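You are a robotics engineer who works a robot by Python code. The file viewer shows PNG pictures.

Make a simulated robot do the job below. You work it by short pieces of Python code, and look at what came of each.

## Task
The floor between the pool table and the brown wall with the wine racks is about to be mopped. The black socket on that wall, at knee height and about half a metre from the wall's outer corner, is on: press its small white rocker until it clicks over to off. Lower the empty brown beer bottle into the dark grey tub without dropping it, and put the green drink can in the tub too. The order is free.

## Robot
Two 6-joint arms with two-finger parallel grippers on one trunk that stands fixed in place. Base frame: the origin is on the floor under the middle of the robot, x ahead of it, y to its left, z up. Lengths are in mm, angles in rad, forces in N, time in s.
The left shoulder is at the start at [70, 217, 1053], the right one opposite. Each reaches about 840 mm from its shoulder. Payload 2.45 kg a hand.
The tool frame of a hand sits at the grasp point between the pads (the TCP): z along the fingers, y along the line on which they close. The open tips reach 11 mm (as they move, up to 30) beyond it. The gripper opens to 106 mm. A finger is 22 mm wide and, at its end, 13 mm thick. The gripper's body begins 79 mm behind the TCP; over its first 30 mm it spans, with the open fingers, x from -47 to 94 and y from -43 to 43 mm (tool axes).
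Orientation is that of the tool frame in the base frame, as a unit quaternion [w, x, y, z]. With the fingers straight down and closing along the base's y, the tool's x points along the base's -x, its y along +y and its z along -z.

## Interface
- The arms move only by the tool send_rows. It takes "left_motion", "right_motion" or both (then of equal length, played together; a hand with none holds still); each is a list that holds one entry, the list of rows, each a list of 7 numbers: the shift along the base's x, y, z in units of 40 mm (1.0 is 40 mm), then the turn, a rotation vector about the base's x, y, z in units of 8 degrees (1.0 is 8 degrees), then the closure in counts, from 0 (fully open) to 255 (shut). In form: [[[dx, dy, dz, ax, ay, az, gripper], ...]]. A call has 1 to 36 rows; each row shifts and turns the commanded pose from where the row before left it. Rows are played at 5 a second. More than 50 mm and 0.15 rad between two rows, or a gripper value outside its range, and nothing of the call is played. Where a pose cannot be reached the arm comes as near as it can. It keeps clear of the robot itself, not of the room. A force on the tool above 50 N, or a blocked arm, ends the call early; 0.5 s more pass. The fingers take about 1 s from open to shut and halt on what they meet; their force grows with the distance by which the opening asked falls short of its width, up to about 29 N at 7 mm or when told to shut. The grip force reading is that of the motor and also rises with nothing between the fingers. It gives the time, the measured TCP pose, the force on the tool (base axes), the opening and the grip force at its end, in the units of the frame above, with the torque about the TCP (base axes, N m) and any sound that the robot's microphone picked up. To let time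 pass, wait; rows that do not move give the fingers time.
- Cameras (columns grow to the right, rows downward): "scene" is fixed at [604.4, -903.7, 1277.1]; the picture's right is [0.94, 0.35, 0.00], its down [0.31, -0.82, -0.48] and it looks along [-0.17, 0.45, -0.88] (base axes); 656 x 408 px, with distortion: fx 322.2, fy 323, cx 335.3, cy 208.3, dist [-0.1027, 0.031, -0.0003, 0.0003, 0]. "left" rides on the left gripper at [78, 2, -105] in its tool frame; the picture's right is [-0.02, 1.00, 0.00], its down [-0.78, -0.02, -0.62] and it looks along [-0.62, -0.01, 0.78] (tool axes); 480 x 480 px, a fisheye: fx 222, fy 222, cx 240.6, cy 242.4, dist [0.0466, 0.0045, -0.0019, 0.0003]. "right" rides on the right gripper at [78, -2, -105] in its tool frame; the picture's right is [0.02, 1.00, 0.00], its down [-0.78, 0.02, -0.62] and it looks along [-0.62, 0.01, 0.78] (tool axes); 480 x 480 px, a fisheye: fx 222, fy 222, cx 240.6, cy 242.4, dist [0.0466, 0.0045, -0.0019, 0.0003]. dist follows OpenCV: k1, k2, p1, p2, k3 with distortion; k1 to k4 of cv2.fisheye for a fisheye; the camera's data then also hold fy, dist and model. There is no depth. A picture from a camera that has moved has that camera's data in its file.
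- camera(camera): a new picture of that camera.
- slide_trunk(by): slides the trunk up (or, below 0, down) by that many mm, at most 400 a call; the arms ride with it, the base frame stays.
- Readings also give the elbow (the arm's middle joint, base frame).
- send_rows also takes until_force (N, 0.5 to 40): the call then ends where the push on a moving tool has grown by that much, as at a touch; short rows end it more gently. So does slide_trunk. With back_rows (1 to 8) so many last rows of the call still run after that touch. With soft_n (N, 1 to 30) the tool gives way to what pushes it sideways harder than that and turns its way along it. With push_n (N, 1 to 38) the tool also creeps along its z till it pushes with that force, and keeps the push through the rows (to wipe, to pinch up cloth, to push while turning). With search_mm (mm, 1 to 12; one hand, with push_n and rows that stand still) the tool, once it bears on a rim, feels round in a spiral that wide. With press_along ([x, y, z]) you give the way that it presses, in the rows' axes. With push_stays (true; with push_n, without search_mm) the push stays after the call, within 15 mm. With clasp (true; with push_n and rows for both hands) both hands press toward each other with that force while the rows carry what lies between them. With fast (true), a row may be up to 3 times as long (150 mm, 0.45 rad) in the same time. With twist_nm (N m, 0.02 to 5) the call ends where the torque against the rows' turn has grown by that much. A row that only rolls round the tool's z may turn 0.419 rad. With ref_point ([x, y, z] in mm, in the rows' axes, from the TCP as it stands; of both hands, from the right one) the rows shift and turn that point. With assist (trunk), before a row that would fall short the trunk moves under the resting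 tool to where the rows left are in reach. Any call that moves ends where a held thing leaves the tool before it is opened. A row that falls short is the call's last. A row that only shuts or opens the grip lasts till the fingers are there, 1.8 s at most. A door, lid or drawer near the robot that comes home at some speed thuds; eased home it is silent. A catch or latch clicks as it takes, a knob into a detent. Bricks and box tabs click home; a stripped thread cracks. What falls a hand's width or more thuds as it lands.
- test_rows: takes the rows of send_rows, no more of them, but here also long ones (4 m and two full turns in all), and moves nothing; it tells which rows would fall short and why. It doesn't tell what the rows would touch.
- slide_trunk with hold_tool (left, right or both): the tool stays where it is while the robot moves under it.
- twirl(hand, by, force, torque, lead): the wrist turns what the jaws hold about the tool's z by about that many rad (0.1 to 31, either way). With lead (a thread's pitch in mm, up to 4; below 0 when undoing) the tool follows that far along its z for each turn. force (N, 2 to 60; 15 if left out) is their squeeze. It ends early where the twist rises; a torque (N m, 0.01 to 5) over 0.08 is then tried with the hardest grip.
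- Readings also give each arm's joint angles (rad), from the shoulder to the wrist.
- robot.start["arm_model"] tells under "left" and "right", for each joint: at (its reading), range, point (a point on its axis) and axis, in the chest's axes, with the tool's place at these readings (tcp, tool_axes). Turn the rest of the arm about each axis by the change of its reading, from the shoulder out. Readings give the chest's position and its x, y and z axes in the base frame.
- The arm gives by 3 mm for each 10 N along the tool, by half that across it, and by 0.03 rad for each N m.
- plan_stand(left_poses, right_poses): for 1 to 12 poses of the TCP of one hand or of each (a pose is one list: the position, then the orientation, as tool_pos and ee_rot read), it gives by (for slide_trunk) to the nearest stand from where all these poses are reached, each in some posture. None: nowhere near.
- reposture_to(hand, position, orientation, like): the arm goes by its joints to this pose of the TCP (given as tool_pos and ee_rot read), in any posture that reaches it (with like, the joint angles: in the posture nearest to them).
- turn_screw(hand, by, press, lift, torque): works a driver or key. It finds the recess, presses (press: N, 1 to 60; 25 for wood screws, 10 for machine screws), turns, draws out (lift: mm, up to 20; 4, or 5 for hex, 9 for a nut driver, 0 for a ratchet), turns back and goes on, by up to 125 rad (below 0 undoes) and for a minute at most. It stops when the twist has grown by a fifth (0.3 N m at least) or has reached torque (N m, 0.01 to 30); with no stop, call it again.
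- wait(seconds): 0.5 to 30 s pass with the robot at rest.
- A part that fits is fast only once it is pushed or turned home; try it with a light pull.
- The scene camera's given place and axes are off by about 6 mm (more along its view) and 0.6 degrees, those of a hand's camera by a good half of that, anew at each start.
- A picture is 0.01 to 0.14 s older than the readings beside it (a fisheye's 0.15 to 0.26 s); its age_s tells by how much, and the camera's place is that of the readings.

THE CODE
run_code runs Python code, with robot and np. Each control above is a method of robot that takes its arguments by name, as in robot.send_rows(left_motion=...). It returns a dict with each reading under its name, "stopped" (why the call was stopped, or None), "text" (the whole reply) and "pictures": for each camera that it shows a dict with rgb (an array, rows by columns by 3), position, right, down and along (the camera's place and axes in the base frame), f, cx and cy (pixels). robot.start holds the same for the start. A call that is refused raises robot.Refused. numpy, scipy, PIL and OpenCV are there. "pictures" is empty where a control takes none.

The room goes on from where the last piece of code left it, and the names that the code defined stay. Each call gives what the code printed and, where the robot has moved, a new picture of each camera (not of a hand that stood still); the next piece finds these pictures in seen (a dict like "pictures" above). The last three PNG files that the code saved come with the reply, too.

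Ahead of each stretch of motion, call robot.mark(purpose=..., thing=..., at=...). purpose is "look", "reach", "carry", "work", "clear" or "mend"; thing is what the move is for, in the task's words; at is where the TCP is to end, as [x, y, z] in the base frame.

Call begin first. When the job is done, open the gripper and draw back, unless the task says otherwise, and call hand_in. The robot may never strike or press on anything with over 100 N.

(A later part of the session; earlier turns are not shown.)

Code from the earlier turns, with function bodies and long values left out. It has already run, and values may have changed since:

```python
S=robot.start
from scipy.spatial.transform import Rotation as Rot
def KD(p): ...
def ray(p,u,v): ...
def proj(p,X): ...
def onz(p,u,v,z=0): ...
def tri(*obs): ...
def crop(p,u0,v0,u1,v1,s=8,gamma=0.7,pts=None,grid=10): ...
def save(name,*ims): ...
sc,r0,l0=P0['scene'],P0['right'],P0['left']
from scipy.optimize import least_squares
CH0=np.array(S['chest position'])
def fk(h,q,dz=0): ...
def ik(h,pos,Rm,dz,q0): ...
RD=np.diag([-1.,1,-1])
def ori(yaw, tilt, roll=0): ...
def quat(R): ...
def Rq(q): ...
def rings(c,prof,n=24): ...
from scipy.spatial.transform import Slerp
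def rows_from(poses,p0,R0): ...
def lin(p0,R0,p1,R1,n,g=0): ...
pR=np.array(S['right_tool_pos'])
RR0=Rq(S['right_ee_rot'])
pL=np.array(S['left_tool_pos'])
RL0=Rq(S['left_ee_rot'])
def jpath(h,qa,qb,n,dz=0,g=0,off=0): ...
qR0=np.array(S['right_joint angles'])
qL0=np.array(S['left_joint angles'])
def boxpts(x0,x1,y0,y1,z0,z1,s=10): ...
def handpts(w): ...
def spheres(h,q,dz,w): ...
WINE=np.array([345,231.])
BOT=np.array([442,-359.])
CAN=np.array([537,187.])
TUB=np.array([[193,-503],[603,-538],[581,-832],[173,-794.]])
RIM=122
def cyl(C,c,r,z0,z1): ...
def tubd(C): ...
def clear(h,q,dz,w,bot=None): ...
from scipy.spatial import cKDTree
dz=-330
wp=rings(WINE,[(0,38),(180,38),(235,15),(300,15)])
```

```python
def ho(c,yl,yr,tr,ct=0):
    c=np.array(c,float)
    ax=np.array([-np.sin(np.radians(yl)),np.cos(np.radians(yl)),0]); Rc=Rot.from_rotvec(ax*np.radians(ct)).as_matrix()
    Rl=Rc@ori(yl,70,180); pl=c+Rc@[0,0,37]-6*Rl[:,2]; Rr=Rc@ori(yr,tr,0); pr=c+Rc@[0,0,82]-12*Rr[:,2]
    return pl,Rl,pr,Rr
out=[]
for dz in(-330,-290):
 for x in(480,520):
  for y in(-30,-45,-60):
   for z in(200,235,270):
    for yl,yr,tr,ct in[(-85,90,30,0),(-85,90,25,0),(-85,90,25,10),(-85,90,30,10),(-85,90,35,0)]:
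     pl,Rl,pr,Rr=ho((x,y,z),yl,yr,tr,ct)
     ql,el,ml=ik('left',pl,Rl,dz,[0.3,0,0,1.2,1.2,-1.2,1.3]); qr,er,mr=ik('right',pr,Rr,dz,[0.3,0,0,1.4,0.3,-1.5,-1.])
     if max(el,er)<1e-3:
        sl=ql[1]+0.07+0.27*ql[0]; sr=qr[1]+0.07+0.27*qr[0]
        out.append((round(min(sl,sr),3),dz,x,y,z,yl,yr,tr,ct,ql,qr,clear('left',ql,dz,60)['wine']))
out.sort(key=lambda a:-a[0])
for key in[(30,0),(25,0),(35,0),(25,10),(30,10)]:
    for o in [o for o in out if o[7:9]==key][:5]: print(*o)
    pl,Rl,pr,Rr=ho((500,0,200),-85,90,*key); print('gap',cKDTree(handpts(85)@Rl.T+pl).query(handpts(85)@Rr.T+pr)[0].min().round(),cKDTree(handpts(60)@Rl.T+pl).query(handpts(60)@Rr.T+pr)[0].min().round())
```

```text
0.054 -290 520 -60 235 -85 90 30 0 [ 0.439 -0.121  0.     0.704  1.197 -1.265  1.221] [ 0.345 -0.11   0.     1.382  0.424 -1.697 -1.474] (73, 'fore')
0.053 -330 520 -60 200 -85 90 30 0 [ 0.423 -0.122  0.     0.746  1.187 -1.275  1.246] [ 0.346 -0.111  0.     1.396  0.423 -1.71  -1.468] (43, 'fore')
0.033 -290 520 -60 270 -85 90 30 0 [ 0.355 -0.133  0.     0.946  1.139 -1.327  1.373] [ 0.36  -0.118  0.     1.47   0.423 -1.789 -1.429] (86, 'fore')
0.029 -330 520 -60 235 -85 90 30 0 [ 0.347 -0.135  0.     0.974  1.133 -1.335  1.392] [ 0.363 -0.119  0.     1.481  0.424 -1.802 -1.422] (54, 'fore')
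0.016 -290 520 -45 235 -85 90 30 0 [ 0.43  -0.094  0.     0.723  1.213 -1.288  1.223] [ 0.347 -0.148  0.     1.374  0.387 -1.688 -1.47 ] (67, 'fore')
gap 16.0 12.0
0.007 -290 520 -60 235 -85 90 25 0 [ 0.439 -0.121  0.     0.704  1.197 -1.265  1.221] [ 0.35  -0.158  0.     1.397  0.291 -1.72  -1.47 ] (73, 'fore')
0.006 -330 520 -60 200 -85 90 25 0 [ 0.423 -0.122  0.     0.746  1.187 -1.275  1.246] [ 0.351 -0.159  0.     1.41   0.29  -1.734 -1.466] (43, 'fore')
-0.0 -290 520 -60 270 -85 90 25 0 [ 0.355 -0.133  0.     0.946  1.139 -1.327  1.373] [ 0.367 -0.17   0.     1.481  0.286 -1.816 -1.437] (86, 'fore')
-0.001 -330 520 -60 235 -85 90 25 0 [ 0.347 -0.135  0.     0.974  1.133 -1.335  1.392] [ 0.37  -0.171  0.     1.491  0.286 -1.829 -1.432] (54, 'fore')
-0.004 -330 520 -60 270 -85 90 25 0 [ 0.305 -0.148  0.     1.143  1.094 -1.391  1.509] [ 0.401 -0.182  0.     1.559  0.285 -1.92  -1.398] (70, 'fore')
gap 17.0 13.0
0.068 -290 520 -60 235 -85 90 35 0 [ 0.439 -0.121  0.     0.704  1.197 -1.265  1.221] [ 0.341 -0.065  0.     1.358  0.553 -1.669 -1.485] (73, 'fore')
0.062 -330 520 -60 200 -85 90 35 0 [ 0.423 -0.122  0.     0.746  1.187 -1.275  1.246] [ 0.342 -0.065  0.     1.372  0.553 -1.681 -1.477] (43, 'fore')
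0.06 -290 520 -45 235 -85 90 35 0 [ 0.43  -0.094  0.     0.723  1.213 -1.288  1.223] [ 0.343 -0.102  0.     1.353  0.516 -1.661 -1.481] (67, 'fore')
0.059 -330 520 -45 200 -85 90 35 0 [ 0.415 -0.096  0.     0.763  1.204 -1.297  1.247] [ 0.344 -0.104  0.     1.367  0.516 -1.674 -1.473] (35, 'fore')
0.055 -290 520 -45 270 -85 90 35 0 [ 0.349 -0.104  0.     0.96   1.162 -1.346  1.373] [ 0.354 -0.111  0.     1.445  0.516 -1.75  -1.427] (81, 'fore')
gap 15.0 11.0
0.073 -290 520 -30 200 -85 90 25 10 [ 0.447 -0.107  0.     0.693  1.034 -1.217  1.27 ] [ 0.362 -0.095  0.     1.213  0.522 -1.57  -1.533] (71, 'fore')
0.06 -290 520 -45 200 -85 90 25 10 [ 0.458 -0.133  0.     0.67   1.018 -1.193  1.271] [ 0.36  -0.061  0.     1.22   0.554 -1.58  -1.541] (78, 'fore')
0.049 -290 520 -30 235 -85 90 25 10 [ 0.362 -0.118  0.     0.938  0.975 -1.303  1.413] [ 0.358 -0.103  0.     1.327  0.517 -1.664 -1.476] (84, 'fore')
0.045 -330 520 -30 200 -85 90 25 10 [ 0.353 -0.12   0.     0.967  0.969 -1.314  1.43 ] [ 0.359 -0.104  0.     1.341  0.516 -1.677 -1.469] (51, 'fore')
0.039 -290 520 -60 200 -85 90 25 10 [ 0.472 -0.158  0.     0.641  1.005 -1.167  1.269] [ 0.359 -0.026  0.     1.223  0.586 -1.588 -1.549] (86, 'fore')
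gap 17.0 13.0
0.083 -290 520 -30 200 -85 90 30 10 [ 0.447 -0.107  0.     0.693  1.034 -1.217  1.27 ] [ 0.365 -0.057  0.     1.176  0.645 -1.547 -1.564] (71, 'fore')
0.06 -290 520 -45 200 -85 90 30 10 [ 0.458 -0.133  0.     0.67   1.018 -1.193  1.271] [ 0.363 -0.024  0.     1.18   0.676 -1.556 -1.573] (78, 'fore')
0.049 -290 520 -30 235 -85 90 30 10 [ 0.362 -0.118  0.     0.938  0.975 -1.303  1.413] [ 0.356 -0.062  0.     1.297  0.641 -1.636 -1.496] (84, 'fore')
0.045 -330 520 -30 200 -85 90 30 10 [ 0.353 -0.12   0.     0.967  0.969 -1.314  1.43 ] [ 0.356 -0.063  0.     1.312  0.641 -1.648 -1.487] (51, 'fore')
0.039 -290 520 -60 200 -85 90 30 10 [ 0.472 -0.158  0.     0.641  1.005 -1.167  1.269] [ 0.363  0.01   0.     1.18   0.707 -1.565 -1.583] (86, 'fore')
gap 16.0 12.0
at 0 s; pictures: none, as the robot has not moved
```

```python
dz=-290
for yr,tr in[(90,30),(95,33)]:
    pl,Rl,pr,Rr=ho((520,-58,235-dz),-85,yr,tr,0)
    ql,_,_=ik('left',pl,Rl,0,[0.3,0,0,1.2,1.2,-1.2,1.3]); prp=pr-70*Rr[:,2]; qr,e,_=ik('right',prp,Rr,0,[0.3,0,0,1.4,0.3,-1.5,-1.]); print(ql,qr,e)
    a=jpath('right',qR0,qr,20,g=40)+lin(prp,Rr,pr,Rr,7,40)+lin(pr,Rr,pr,Rr,4,140)
    b=jpath('left',qL0,ql,20,g=140)+lin(pl,Rl,pl,Rl,7,140)+lin(pl,Rl,pl+[-6,80,0],Rl,4,40)
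    print(robot.test_rows(right_motion=[rows_from(a,pR,RR0)],left_motion=[rows_from(b,pL,RL0)])['text'])
for dz in(-340,-370,-400):
    print('dz',dz)
    for nm,p,R in[('pick',[*BOT,185],RD),('above',[*BOT,270],RD),('lift',[*BOT,340],RD),('mid',[445,-480,345],RD),('over',[440,-600,345],RD),('place',[440,-600,188],RD),('over2',[270,-690,345],RD),('place2',[270,-690,188],RD),('place3',[270,-600,188],RD),('sock',[612,-230,490],ori(0,65,0)),('can',[300,-660,98],ori(-60,30,0)),('can2',[450,-620,98],ori(-30,30,0)),('can3',[450,-620,98],ori(0,30,0))]:
        q,e,m=ik('right',np.array(p,float),R,dz,[0.2,0.6,0,1.4,0.5,-1.4,0]); print('  ',nm,q,round(e,3),round(m,2))
```

```text
[ 0.437 -0.117  0.     0.707  1.199 -1.268  1.221] [ 0.377 -0.028  0.     1.534  0.522 -1.863 -1.395] 2.9252374719058924e-14
every row is in reach
[ 0.437 -0.117  0.     0.707  1.199 -1.268  1.221] [ 0.418  0.009  0.     1.448  0.611 -1.865 -1.48 ] 3.0653584153942075e-13
every row is in reach
dz -340
   pick [ 0.084  0.395  0.     1.44   0.394 -1.534 -0.051] 0.0 0.47
   above [ 0.081  0.509  0.     1.68   0.516 -1.748  0.054] 0.0 0.26
   lift [ 0.13   0.612  0.     1.818  0.646 -1.902  0.149] 0.0 0.11
   mid [ 0.138  0.92   0.     1.56   0.919 -1.702 -0.009] 0.0 0.31
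   over [ 0.298  0.988  0.     1.141  0.925 -1.619 -0.356] 0.0 0.39
   place [ 0.545  0.7    0.     0.499  0.622 -1.238 -0.642] 0.0 0.46
   over2 [-0.61   1.571  0.     0.979  1.953 -1.18  -0.692] 0.147 0.54
   place2 [-0.088  1.023  0.     0.747  1.244 -1.115 -0.772] 0.0 0.71
   place3 [-0.548  1.18   0.     1.294  1.359 -0.94  -0.319] 0.0 0.6
   sock [ 0.121  0.077  0.     2.061  0.047 -1.047  0.041] 0.0 0.45
   can [-0.244  0.755  0.     0.948  0.463 -0.513  0.932] 0.0 0.91
   can2 [ 0.381  0.607  0.     0.336  0.978 -0.429 -0.42 ] 0.0 0.3
   can3 [ 0.442  0.662  0.     0.191  1.446 -0.612 -1.355] 0.101 0.16
dz -370
   pick [ 0.075  0.433  0.     1.535  0.432 -1.613 -0.015] 0.0 0.39
   above [ 0.097  0.553  0.     1.746  0.569 -1.816  0.094] 0.0 0.19
   lift [ 0.166  0.654  0.     1.862  0.707 -1.964  0.19 ] 0.0 0.04
   mid [ 0.155  0.979  0.     1.602  0.983 -1.743  0.026] 0.0 0.26
   over [ 0.303  1.039  0.     1.191  0.973 -1.669 -0.327] 0.0 0.34
   place [ 0.433  0.755  0.     0.722  0.691 -1.35  -0.555] 0.0 0.66
   over2 [-0.504  1.571  0.     0.942  1.898 -1.306 -0.698] 0.189 0.65
   place2 [-0.253  1.139  0.     0.9    1.388 -1.106 -0.683] 0.0 0.87
   place3 [-0.876  1.51   0.     1.393  1.723 -0.703 -0.277] 0.0 0.28
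   sock [ 0.177  0.082  0.     2.099  0.052 -1.141  0.045] 0.0 0.41
   can [-0.366  0.85   0.     1.119  0.485 -0.577  1.054] 0.0 0.79
   can2 [ 0.159  0.674  0.     0.722  0.811 -0.554 -0.063] 0.0 0.69
   can3 [ 0.472  0.699  0.     0.191  1.422 -0.696 -1.335] 0.02 0.16
dz -400
   pick [ 0.075  0.473  0.     1.619  0.476 -1.688  0.022] 0.0 0.32
   above [ 0.121  0.597  0.     1.802  0.626 -1.881  0.135] 0.0 0.13
   lift [ 0.201  0.708  0.     1.902  0.787 -2.007  0.237] 0.01 0.0
   mid [ 0.182  1.033  0.     1.635  1.044 -1.786  0.056] 0.0 0.22
   over [ 0.321  1.084  0.     1.23   1.013 -1.72  -0.304] 0.0 0.29
   place [ 0.371  0.81   0.     0.865  0.75  -1.43  -0.494] 0.0 0.58
   over2 [-0.392  1.571  0.     0.911  1.834 -1.426 -0.702] 0.222 0.58
   place2 [-0.449  1.292  0.     1.018  1.59  -1.047 -0.623] 0.0 0.7
   place3 [-0.864  1.571  0.     1.365  1.815 -0.786 -0.318] 0.089 0.29
   sock [ 0.243  0.086  0.     2.127  0.058 -1.235  0.048] 0.0 0.39
   can [-0.487  0.966  0.     1.26   0.523 -0.613  1.181] 0.0 0.67
   can2 [ 0.049  0.743  0.     0.923  0.781 -0.631  0.093] 0.0 0.89
   can3 [ 0.209  0.771  0.     0.612  1.365 -0.743 -1.003] 0.0 0.58
at 0 s; pictures: scene
```

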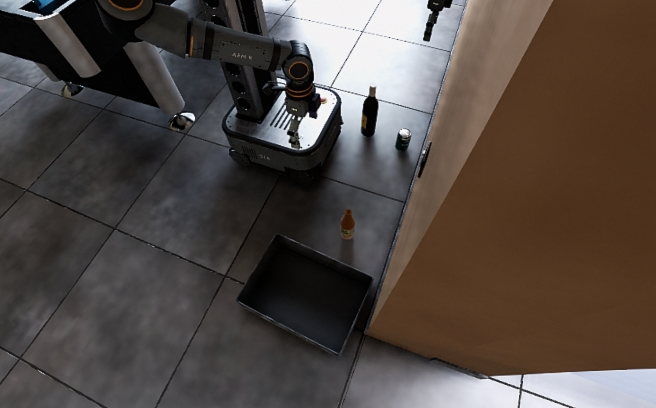

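```python
ST=dict(S)
def upd(r,show=True):
    ST.update({k:v for k,v in r.items()})
    if show: print(r['text'])
    return r
def pose(h): return np.array(ST[h+'_tool_pos'],float),Rq(ST[h+'_ee_rot'])
def jq(h): return np.array(ST[h+'_joint angles'])
def DZ(): return ST['chest position'][2]-CH0[2]
def ease(n,a=0.25):
    t=(np.arange(n)+.5)/n; v=np.minimum(1,np.minimum(t,1-t)/a); v=np.sin(v*np.pi/2); return np.cumsum(v)/v.sum()
def elin(p0,R0,p1,R1,n,g0,g1=None):
    g1=g0 if g1 is None else g1; sl=Slerp([0,1],Rot.from_matrix([R0,R1]))
    return [(np.array(p0)+(np.array(p1)-np.array(p0))*t,sl(min(t,1)).as_matrix(),g0+(g1-g0)*t) for t in ease(n)]
def ejoint(h,p1,R1,seed,n,g0,g1=None,start=None):
    g1=g0 if g1 is None else g1; p0,R0=start or pose(h); dz=DZ()
    qa,ea,_=ik(h,p0,R0,dz,jq(h)); qb,eb,_=ik(h,np.array(p1,float),R1,dz,seed); assert max(ea,eb)<2e-3,(ea,eb)
    return [(*fk(h,qa+(qb-qa)*t,dz)[:2],g0+(g1-g0)*t) for t in ease(n)]
def check(h,path,w=106,bot=None,dz=None,q=None,verbose=False):
    dz=DZ() if dz is None else dz; q=jq(h) if q is None else q; best={}; me=0;mm=9;dq=0
    for i,(p,R,g) in enumerate(path):
        qn,e,m=ik(h,np.array(p,float),R,dz,q); dq=max(dq,abs(qn-q).max()); q=qn; me=max(me,e);mm=min(mm,m)
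        c=clear(h,q,dz,w,bot)
        if verbose: print(i,np.round(p),q,c)
        for k,v in c.items():
            if k not in best or v[0]<best[k][0]: best[k]=(*v,i)
    print(h,'err',round(me,4),'marg',round(mm,2),'dq',round(dq,2),'q',q,best); return q
def mk(R=None,L=None):
    kw={}
    if R is not None: kw['right_motion']=[rows_from(R,*pose('right'))]
    if L is not None: kw['left_motion']=[rows_from(L,*pose('left'))]
    for k,v in kw.items():
        a=np.array(v[0]); print(k,len(a),'max step',(np.linalg.norm(a[:,:3],axis=1).max()*40).round(1),'mm',np.radians(np.linalg.norm(a[:,3:6],axis=1).max()*8).round(3),'rad')
    return kw
RgL=ori(-60,70,180); pgL=np.array([*CAN,37.])-6*RgL[:,2]
ppre=pgL-55*RgL[:,2]+[0,0,5]
qpre,e,m=ik('left',ppre,RgL,-510,[0.2,0.3,0,0.9,1.6,-1.2,1.3]); print(ppre,qpre,e)
for dz in(-200,-300,-350,-400,-450,-510): print(dz,clear('left',qpre,dz,106))
Lp=ejoint('left',ppre+[0,0,510],RgL,qpre,22,0)
Rp=elin(*pose('right'),[*BOT,615],RD,22,0)
check('left',Lp);q=check('right',Rp);print(clear('right',q,-350,106,BOT))
kw=mk(Rp,Lp); t=robot.test_rows(**kw)['text']; print(t)
```

```text
[508.339 236.642  62.863] [ 0.089  0.426  0.     1.078  1.786 -1.169  1.317] 6.391201826803513e-15
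-200 {'wine': (93, 'hand'), 'wall': (76, 'hand'), 'floor': (355, 'hand'), 'tub': (754, 'hand')}
-300 {'wine': (50, 'hand'), 'wall': (76, 'hand'), 'floor': (255, 'hand'), 'tub': (727, 'hand')}
-350 {'wine': (32, 'hand'), 'wall': (76, 'hand'), 'floor': (205, 'hand'), 'tub': (717, 'hand')}
-400 {'wine': (28, 'hand'), 'wall': (76, 'hand'), 'floor': (155, 'hand'), 'tub': (712, 'hand')}
-450 {'wine': (28, 'hand'), 'wall': (71, 'hand'), 'floor': (105, 'hand'), 'tub': (709, 'hand')}
-510 {'wine': (28, 'hand'), 'wall': (56, 'hand'), 'floor': (45, 'hand'), 'tub': (709, 'hand')}
left err 0.0 marg 0.2 dq 0.1 q [ 0.089  0.426  0.     1.078  1.786 -1.169  1.317] {'wine': (229, 'hand', 11), 'wall': (62, 'hand', 0), 'floor': (509, 'hand', 11), 'tub': (789, 'hand', 7)}
right err 0.0 marg 0.25 dq 0.08 q [ 0.083  0.516  0.     1.692  0.524 -1.759  0.06 ] {'wine': (593, 'hand', 10), 'wall': (151, 'hand', 21), 'floor': (603, 'hand', 0), 'tub': (483, 'hand', 0)}
{'wine': (484, 'hand'), 'wall': (151, 'hand'), 'floor': (253, 'hand'), 'tub': (159, 'hand'), 'bot': (65, 'hand')}
right_motion 22 max step 7.4 mm 0.0 rad
left_motion 22 max step 12.3 mm 0.146 rad
every row is in reach
at 0 s; pictures: scene
```

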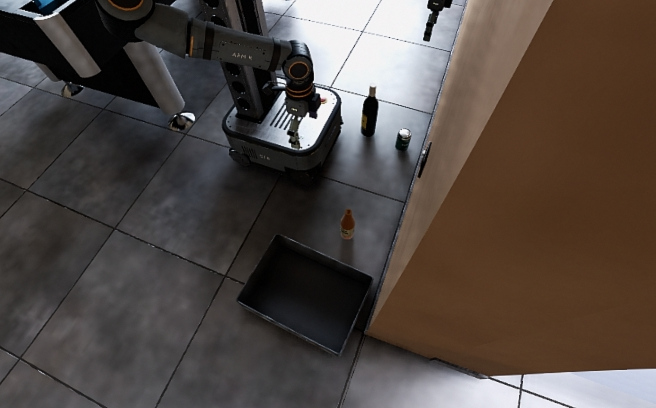

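```python
ppre=np.array([522,238,63.])
qpre,e,m=ik('left',ppre,RgL,-510,qpre); print(qpre,e,clear('left',qpre,-510,106))
Lp=ejoint('left',ppre+[0,0,510],RgL,qpre,22,0)
Rp=elin(*pose('right'),[*BOT,615],RD,22,0)
kw=mk(Rp,Lp)
robot.mark(purpose='reach',thing='empty brown beer bottle (right hand) and green drink can (left hand)',at=[442,-359,615])
r=upd(robot.send_rows(**kw))
```

```text
[ 0.148  0.413  0.     1.011  1.767 -1.185  1.307] 5.630639300337845e-12 {'wine': (40, 'hand'), 'wall': (42, 'hand'), 'floor': (45, 'hand'), 'tub': (712, 'hand')}
right_motion 22 max step 7.4 mm 0.0 rad
left_motion 22 max step 12.0 mm 0.147 rad
clock: 5.8
left_tool_pos: [520.8, 237.8, 573.6]
left_ee_rot: [0.285, 0.711, -0.408, 0.496]
left_ft_force: [-0.6, 0.1, 0.2]
left_wrist_torque: [-0.01, 0.02, 0.01]
left_width: 105.8
left_gripper_force: 0.1
left_joint angles: [0.124, 0.419, 0.0, 1.047, 1.77, -1.173, 1.321]
left_elbow: [132.6, 336.6, 787.0]
right_tool_pos: [441.1, -358.1, 616.5]
right_ee_rot: [-0.001, 0.0, 1.0, 0.001]
right_ft_force: [0.0, 0.7, -1.1]
right_wrist_torque: [-0.01, 0.01, 0.03]
right_width: 106.1
right_gripper_force: 0.2
right_joint angles: [0.07, 0.529, 0.0, 1.714, 0.539, -1.763, 0.073]
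right_elbow: [118.0, -365.4, 800.8]
left joints allow a turn about the tool's z of: [4.189, -1.571]
right joints allow a turn about the tool's z of: [2.793, -2.967]
trunk travel left (down, up): [-525.0, 415.0]
chest position: [3.1, -0.7, 1051.6]
chest axes: [[1.0, 0.0, -0.0022], [0.0, 1.0, 0.0001], [0.0022, -0.0001, 1.0]]
at 6 s; pictures: scene, right, left
```

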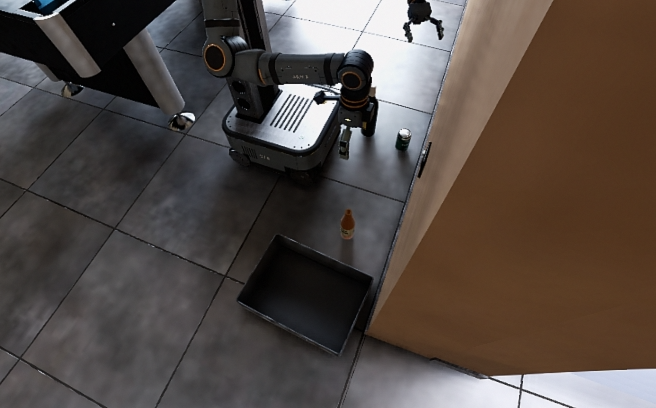

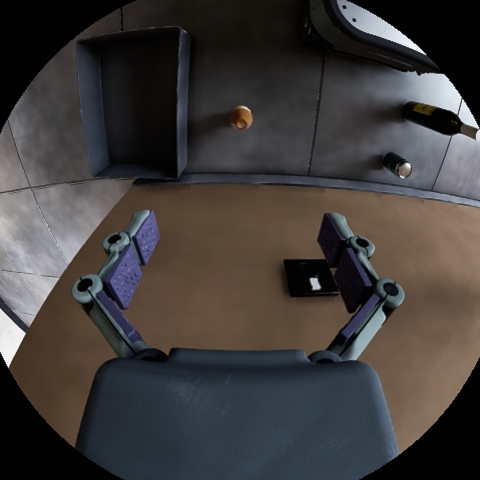

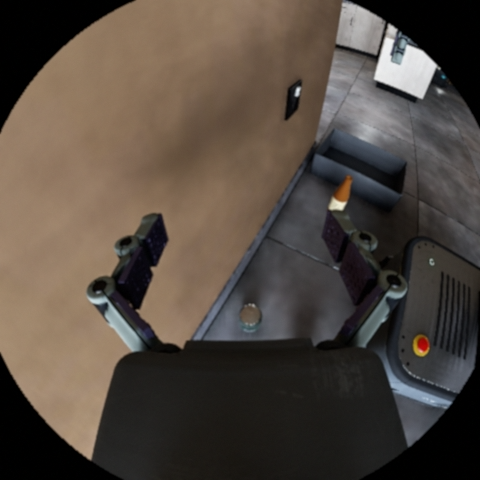

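```python
r1,l1=seen['right'],seen['left']
print(proj(r1,[[*BOT,190],[*CAN,102],[*WINE,300],[641,-230,480]]),proj(l1,[[*BOT,190],[*CAN,102],[*WINE,300],[641,-230,480]]))
save('a.png',crop(r1,222,98,262,138,10),crop(r1,378,145,418,185,10),crop(l1,230,297,270,337,10),crop(l1,322,170,362,210,10))
save('b.png',crop(r1,278,252,342,304,12),crop(l1,275,74,315,126,12))
```

```text
[[240.356 124.934]
 [403.596 170.565]
 [477.591 135.777]
 [313.496 283.537]] [[348.346 180.124]
 [248.76  318.318]
 [337.244 366.216]
 [295.577  93.76 ]]
at 6 s; pictures: a.png, b.png
```

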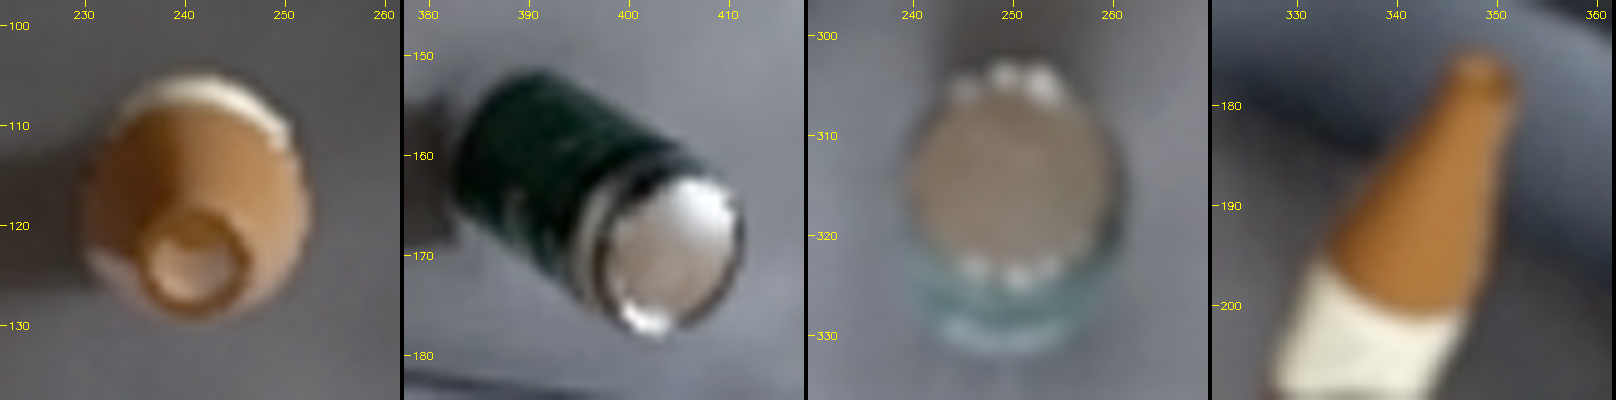

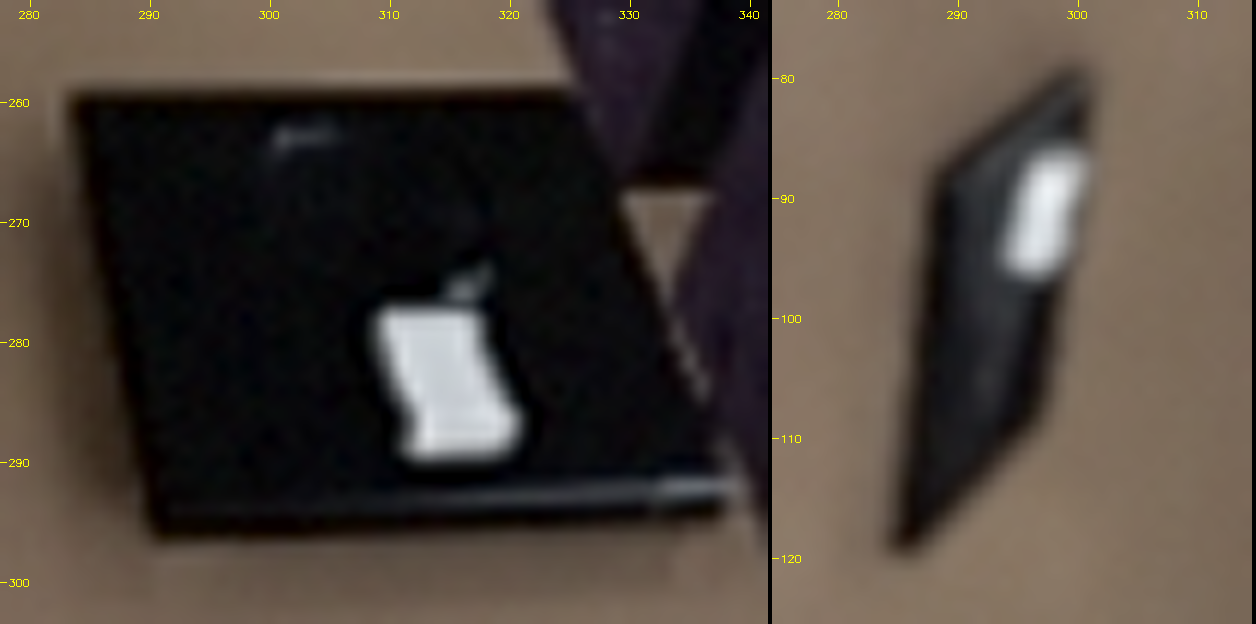

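```python
robot.mark(purpose='reach',thing='empty brown beer bottle',at=[442,-359,266])
r=upd(robot.slide_trunk(by=-350))
```

```text
clock: 10.5
left_tool_pos: [521.8, 238.0, 224.0]
left_ee_rot: [0.285, 0.711, -0.408, 0.496]
left_ft_force: [-0.1, 0.5, 0.0]
left_wrist_torque: [0.0, -0.01, 0.0]
left_width: 105.8
left_gripper_force: 0.0
left_joint angles: [0.127, 0.419, 0.0, 1.045, 1.77, -1.173, 1.321]
left_elbow: [132.0, 337.7, 436.8]
right_tool_pos: [439.9, -358.9, 267.5]
right_ee_rot: [-0.001, 0.0, 1.0, 0.001]
right_ft_force: [0.2, -0.5, 0.0]
right_wrist_torque: [0.01, 0.0, 0.02]
right_width: 106.1
right_gripper_force: 0.1
right_joint angles: [0.072, 0.529, 0.0, 1.712, 0.539, -1.765, 0.072]
right_elbow: [117.7, -367.9, 447.4]
trunk travel left (down, up): [-175.0, 765.0]
chest position: [1.8, -0.7, 701.7]
chest axes: [[1.0, 0.0, -0.0023], [0.0, 1.0, 0.0001], [0.0023, -0.0001, 1.0]]
at 11 s; pictures: scene, right, left
```

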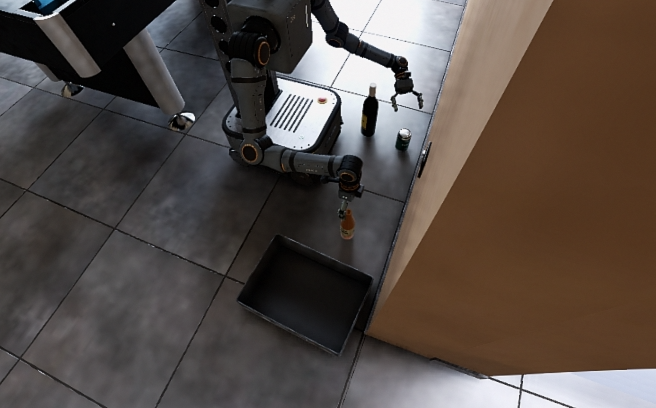

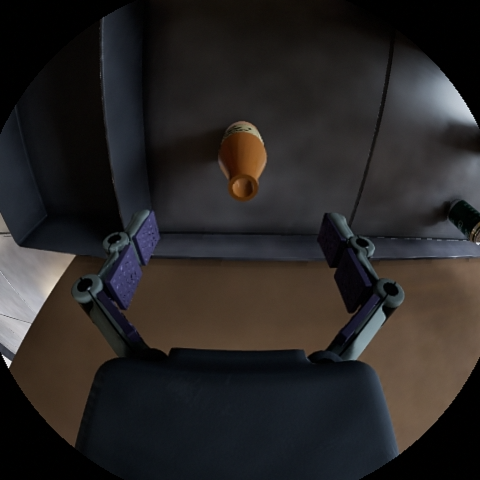

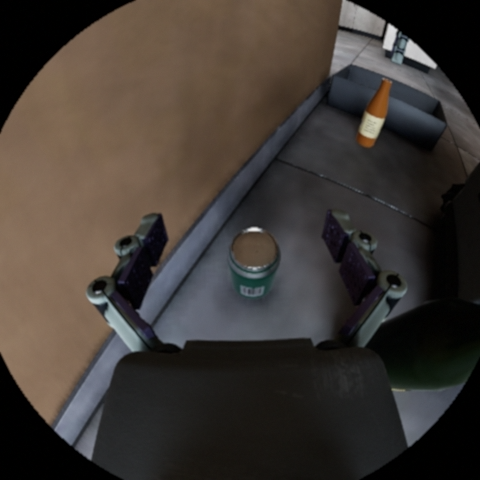

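```python
r2,l2,s2=seen['right'],seen['left'],seen['scene']
save('a.png',crop(r2,210,115,276,207,9),crop(l2,350,72,400,152,10))
save('b.png',crop(l2,220,220,290,305,10),crop(s2,300,10,440,160,6))
```

```text
at 11 s; pictures: a.png, b.png
```

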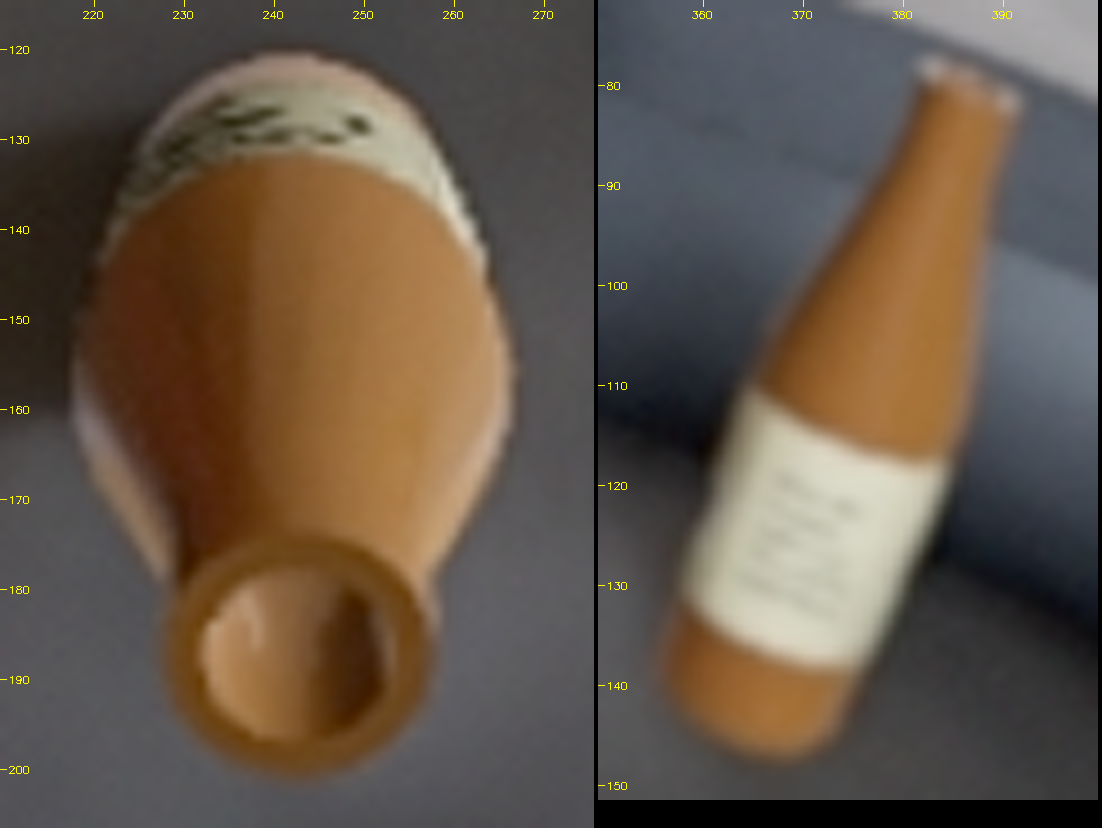

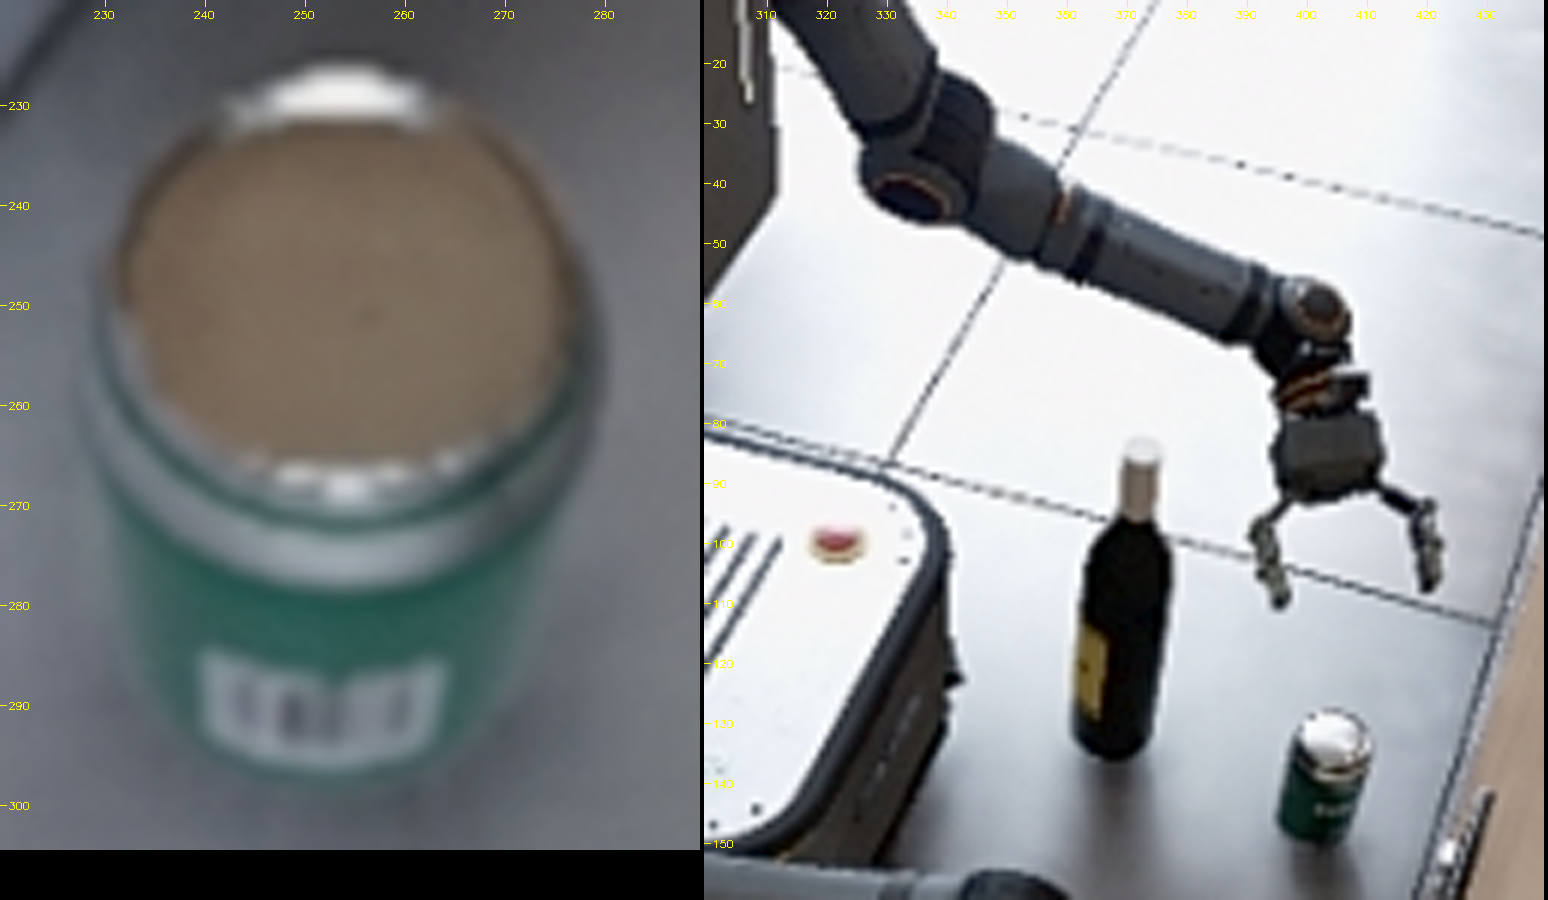

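```python
for p in(r0,r1,r2): p['cam']='right'
for p in(l0,l1,l2): p['cam']='left'
sc['cam']='scene'
OBS={'can':[(sc,404.4,132.5),(r0,394,204.3),(l0,229.3,122.2),(r1,404.2,170),(l1,250,314.3),(l2,253.8,248)],
'bot':[(sc,348,211.7),(r0,243.8,177.8),(l0,37.6,126.3),(r1,241,123.8),(l1,348.4,177.2),(r2,242.8,187.4),(l2,386.6,80)],
'rock':[(sc,423.3,151.3),(r0,303.2,324.3),(l0,19.2,243.5),(r1,314.8,283.5),(l1,297.2,91.3)],
'wine':[(sc,372.6,84.6),(r0,464,182.3),(l0,247.2,30.5)],
'estop':[(sc,321.8,99.5),(r0,447.5,93),(l1,423,344)],
't0':[(sc,276,233.5),(r0,186,76.5)],'t1':[(sc,372.5,277),(r0,185,216)],'t2':[(sc,339,355),(r0,106,211)],'t3':[(sc,236.5,300),(r0,84.5,86)]}
CAL={k:np.zeros(6) for k in('scene','left','right')}
def fix(p,cal=None,cam=None):
    x=(cal or CAL)[cam or p['cam']]; A=np.stack([p['right'],p['down'],p['along']],1); B=A@Rot.from_rotvec(x[3:]).as_matrix()
    o=dict(p); o.update(position=np.array(p['position'])+A@x[:3],right=B[:,0],down=B[:,1],along=B[:,2]); return o
def ba():
    global CAL
    names=list(OBS); X0=np.concatenate([tri(*OBS[n])[0] for n in names])
    sig=np.r_[4,4,8,[.008]*3,2.5,2.5,4,[.0045]*3,2.5,2.5,4,[.0045]*3]
    def un(x): return {k:(x[:18]*sig)[6*i:6*i+6] for i,k in enumerate(('scene','left','right'))}
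    def f(x):
        cal=un(x); r=[x[:18]]
        for i,n in enumerate(names):
            for p,u,v in OBS[n]: r.append((proj(fix(p,cal),x[18+3*i:21+3*i])[0]-[u,v])/(1.2 if n[0] in 'te' else 0.5))
        return np.concatenate(r)
    s=least_squares(f,np.r_[np.zeros(18),X0]); CAL=un(s.x); cov=np.linalg.inv(s.jac.T@s.jac)
    print(CAL,'rms',np.sqrt(np.mean(s.fun[18:]**2)))
    PT={n:s.x[18+3*i:21+3*i] for i,n in enumerate(names)}
    for i,n in enumerate(names): print(n,PT[n].round(1),np.sqrt(np.diag(cov)[18+3*i:21+3*i]).round(1))
    return PT
PT=ba()
b=PT['bot'];c=PT['can']
bp=rings(b,[(0,27),(8,29),(105,29),(165,15),(b[2],13)],32)
cp=rings(c,[(0,27),(8,31),(c[2]-10,31),(c[2],27)],32)
save('a.png',crop(fix(r2),210,115,276,207,8,pts=bp),crop(fix(l2),350,72,400,152,9,pts=bp),crop(fix(l2),220,220,290,305,8,pts=cp))
```

```text
{'scene': array([ 1.739,  6.919,  1.015, -0.   , -0.007,  0.001]), 'left': array([-0.492,  0.764, -4.953, -0.004, -0.004,  0.002]), 'right': array([ 2.101,  1.946,  0.183, -0.008,  0.   , -0.001])} rms 0.5477064007395425
can [538.2 184.  110.3] [1.6 1.2 2.9]
bot [ 444.1 -356.   199.6] [1.7 1.8 2.5]
rock [ 637.4 -228.3  488.4] [1.7 1.6 2.1]
wine [346.7 229.9 303.9] [1.8 1.4 3.1]
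estop [146.6 111.7 255.6] [2.9 2.8 4. ]
t0 [ 198.1 -505.3  115.2] [ 3.5  3.6 10.4]
t1 [ 607.8 -540.6  122.3] [4.5 3.8 8.1]
t2 [ 587.1 -832.9  115.3] [4.4 4.8 7.9]
t3 [ 178.8 -795.2  121.5] [3.9 5.1 8.1]
at 11 s; pictures: a.png
```

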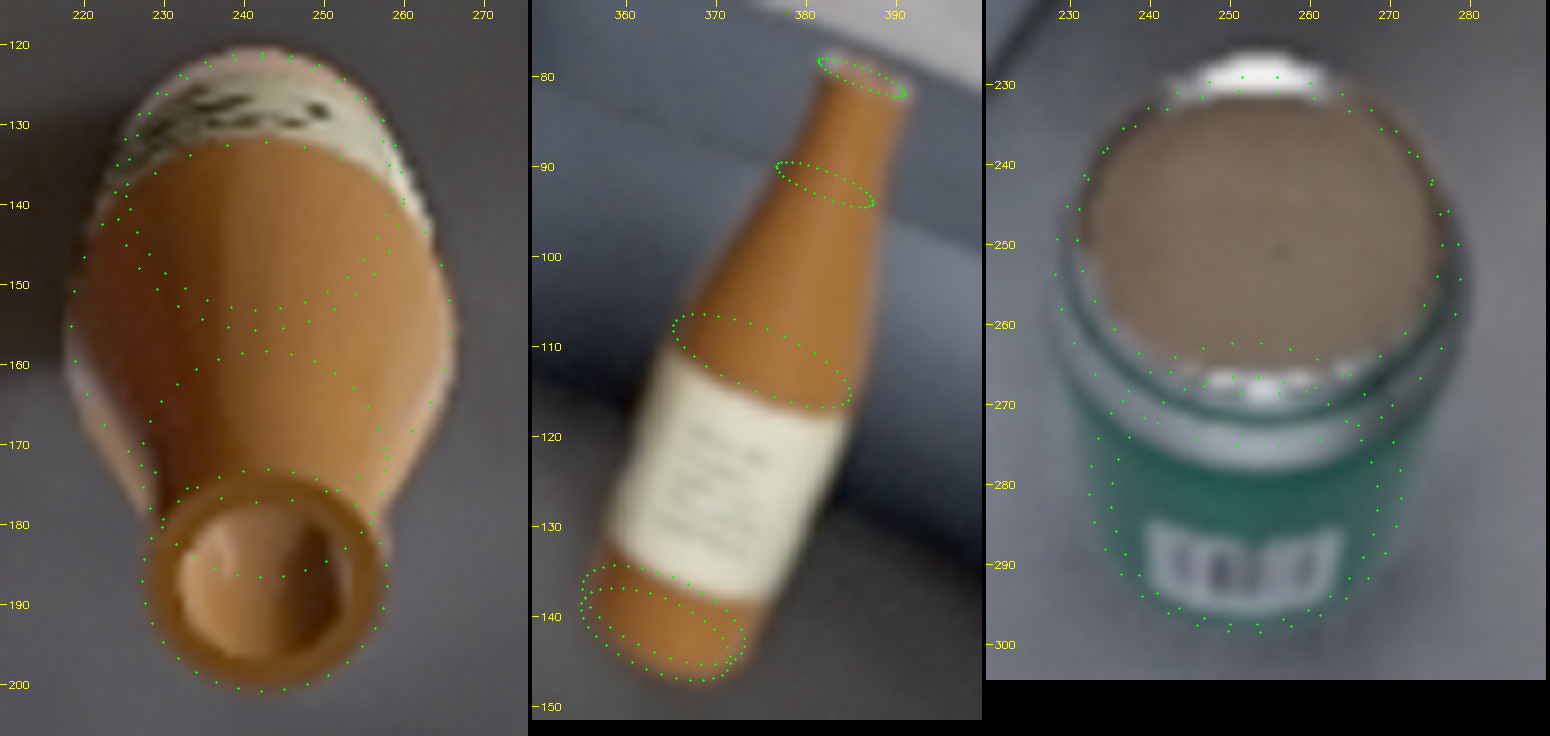

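```python
BOT=PT['bot'][:2].copy();CAN=PT['can'][:2].copy();WINE=PT['wine'][:2].copy();TUB=np.array([PT[f't{i}'][:2] for i in range(4)])
p,R=pose('right')
def intool(pic,u,v,x,p,R):
    o,d=ray(pic,u,v);o=R.T@(o-p);d=R.T@d; return o+d*(x-o[0])/d[0]
a,b=intool(fix(r2),152,210,11,p,R),intool(fix(r2),325,212.5,11,p,R); print(a,b)
yoff=(a[1]+b[1])/2; print('finger middle',yoff)
tgt=np.array([BOT[0],BOT[1]-np.clip(yoff,-2,2),200.5])
Rp=elin(p,R,tgt,RD,8,0,120)
robot.mark(purpose='reach',thing='empty brown beer bottle',at=tgt.tolist())
r=upd(robot.send_rows(**mk(Rp)))
```

```text
[ 11.    -51.516   3.385] [11.    51.521  4.62 ]
finger middle 0.002724819138197887
right_motion 8 max step 10.2 mm 0.0 rad
clock: 12.6
left_tool_pos: [520.9, 238.2, 223.9]
left_ee_rot: [0.285, 0.711, -0.409, 0.496]
left_ft_force: [0.4, 0.4, -0.2]
left_wrist_torque: [-0.01, -0.02, -0.04]
left_width: 105.8
left_gripper_force: 0.0
left_joint angles: [0.127, 0.417, 0.0, 1.042, 1.77, -1.173, 1.319]
left_elbow: [132.4, 337.2, 437.2]
right_tool_pos: [443.8, -356.1, 199.9]
right_ee_rot: [0.001, 0.0, 1.0, -0.002]
right_ft_force: [0.3, -0.1, -0.8]
right_wrist_torque: [0.0, 0.0, 0.01]
right_width: 56.0
right_gripper_force: 0.1
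right_joint angles: [0.075, 0.415, 0.0, 1.525, 0.41, -1.6, -0.019]
right_elbow: [119.3, -338.0, 434.0]
right joints allow a turn about the tool's z of: [2.967, -2.967]
trunk travel left (down, up): [-175.0, 765.0]
chest position: [1.9, -0.6, 701.9]
chest axes: [[1.0, 0.0, -0.0024], [0.0, 1.0, 0.0], [0.0024, 0.0, 1.0]]
at 13 s; pictures: scene, right
```

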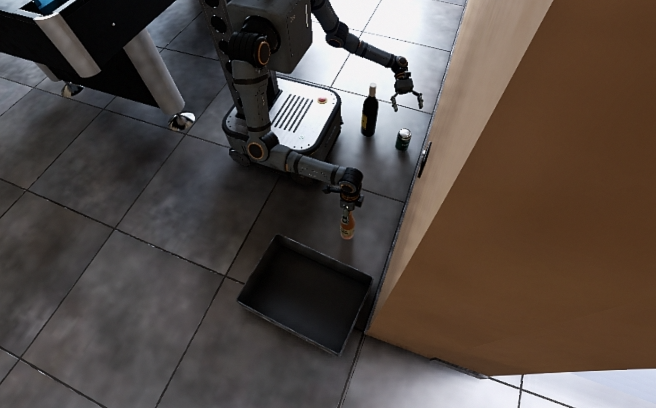

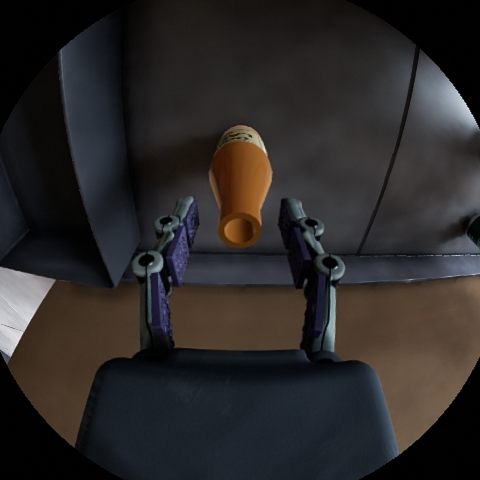

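```python
r3=seen['right'];r3['cam']='right'
print(proj(fix(r3),PT['bot']))
robot.mark(purpose='reach',thing='empty brown beer bottle',at=ST['right_tool_pos'])
r=upd(robot.send_rows(right_motion=[[[0,0,0,0,0,0,255]]]))
```

```text
[[237.572 228.695]]
clock: 13.5
left_tool_pos: [520.9, 238.2, 223.8]
left_ee_rot: [0.285, 0.711, -0.409, 0.496]
left_ft_force: [0.4, -0.2, -0.3]
left_mean force: [-0.17, -0.11, -0.11]
left_wrist_torque: [-0.03, -0.02, 0.01]
left_width: 105.8
left_gripper_force: 0.0
left_joint angles: [0.127, 0.417, 0.0, 1.042, 1.77, -1.173, 1.319]
left_elbow: [132.4, 337.2, 437.2]
right_tool_pos: [444.1, -356.0, 199.9]
right_ee_rot: [0.0, 0.0, 1.0, -0.002]
right_ft_force: [-0.9, 0.6, -0.5]
right_mean force: [0.36, 0.16, -0.16]
right_wrist_torque: [-0.01, -0.02, 0.04]
right_width: 28.8
right_gripper_force: 29.3
right_joint angles: [0.079, 0.414, 0.0, 1.524, 0.408, -1.602, -0.019]
right_elbow: [122.7, -337.8, 433.5]
right joints allow a turn about the tool's z of: [2.967, -2.967]
trunk travel left (down, up): [-175.0, 765.0]
chest position: [1.9, -0.6, 701.9]
chest axes: [[1.0, 0.0, -0.0024], [0.0, 1.0, 0.0], [0.0024, 0.0, 1.0]]
at 14 s; pictures: scene, right
```

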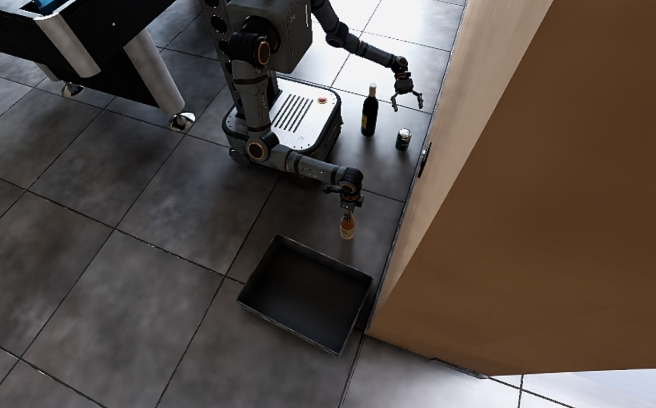

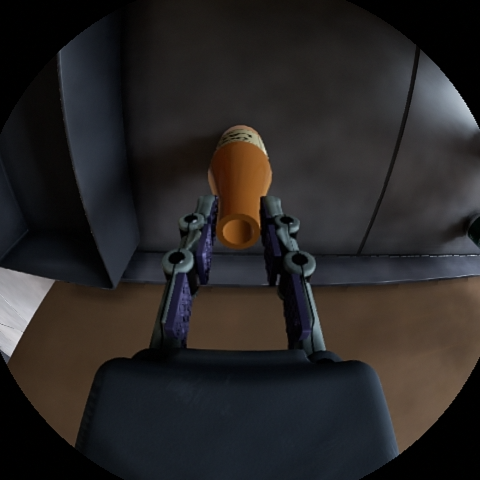

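```python
from scipy.interpolate import CubicSpline, BSpline
def bez(ctrl,n,a=0.25):
    ctrl=np.array(ctrl,float);k=min(3,len(ctrl)-1);t=np.r_[[0]*k,np.linspace(0,1,len(ctrl)-k+1),[1]*k]
    u=np.linspace(0,1,500);P=BSpline(t,ctrl,k)(u);s=np.r_[0,np.cumsum(np.linalg.norm(np.diff(P,axis=0),axis=1))];s/=s[-1]
    e=ease(n,a); return np.stack([np.interp(e,s,P[:,i]) for i in range(P.shape[1])],1)
r4=seen['right']
p,R=pose('right')
robot.mark(purpose='carry',thing='empty brown beer bottle',at=[435,-612,204])
r=upd(robot.send_rows(**mk(elin(p,R,p+[0,0,28],R,4,255))))
r5=robot.camera(camera='right')['pictures']['right']
save('a.png',crop(r4,190,115,290,265,6),crop(r5,190,115,290,265,6))
```

```text
right_motion 4 max step 8.2 mm 0.0 rad
clock: 14.9
left_tool_pos: [521.0, 238.2, 223.8]
left_ee_rot: [0.285, 0.711, -0.409, 0.496]
left_ft_force: [-0.1, 0.1, 0.5]
left_wrist_torque: [0.0, -0.01, 0.02]
left_width: 105.8
left_gripper_force: 0.2
left_joint angles: [0.127, 0.417, 0.0, 1.042, 1.77, -1.173, 1.319]
left_elbow: [132.4, 337.2, 437.2]
right_tool_pos: [443.2, -355.0, 226.6]
right_ee_rot: [0.0, 0.0, 1.0, -0.002]
right_ft_force: [0.6, -0.3, -2.3]
right_wrist_torque: [0.01, -0.03, -0.01]
right_width: 28.8
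right_gripper_force: 29.3
right_joint angles: [0.075, 0.452, 0.0, 1.606, 0.449, -1.676, 0.014]
right_elbow: [119.4, -346.0, 439.1]
right joints allow a turn about the tool's z of: [2.967, -2.967]
trunk travel left (down, up): [-175.0, 765.0]
chest position: [2.0, -0.7, 701.9]
chest axes: [[1.0, 0.0, -0.0026], [0.0, 1.0, 0.0002], [0.0026, -0.0002, 1.0]]
at 15 s; pictures: scene, right, a.png
```

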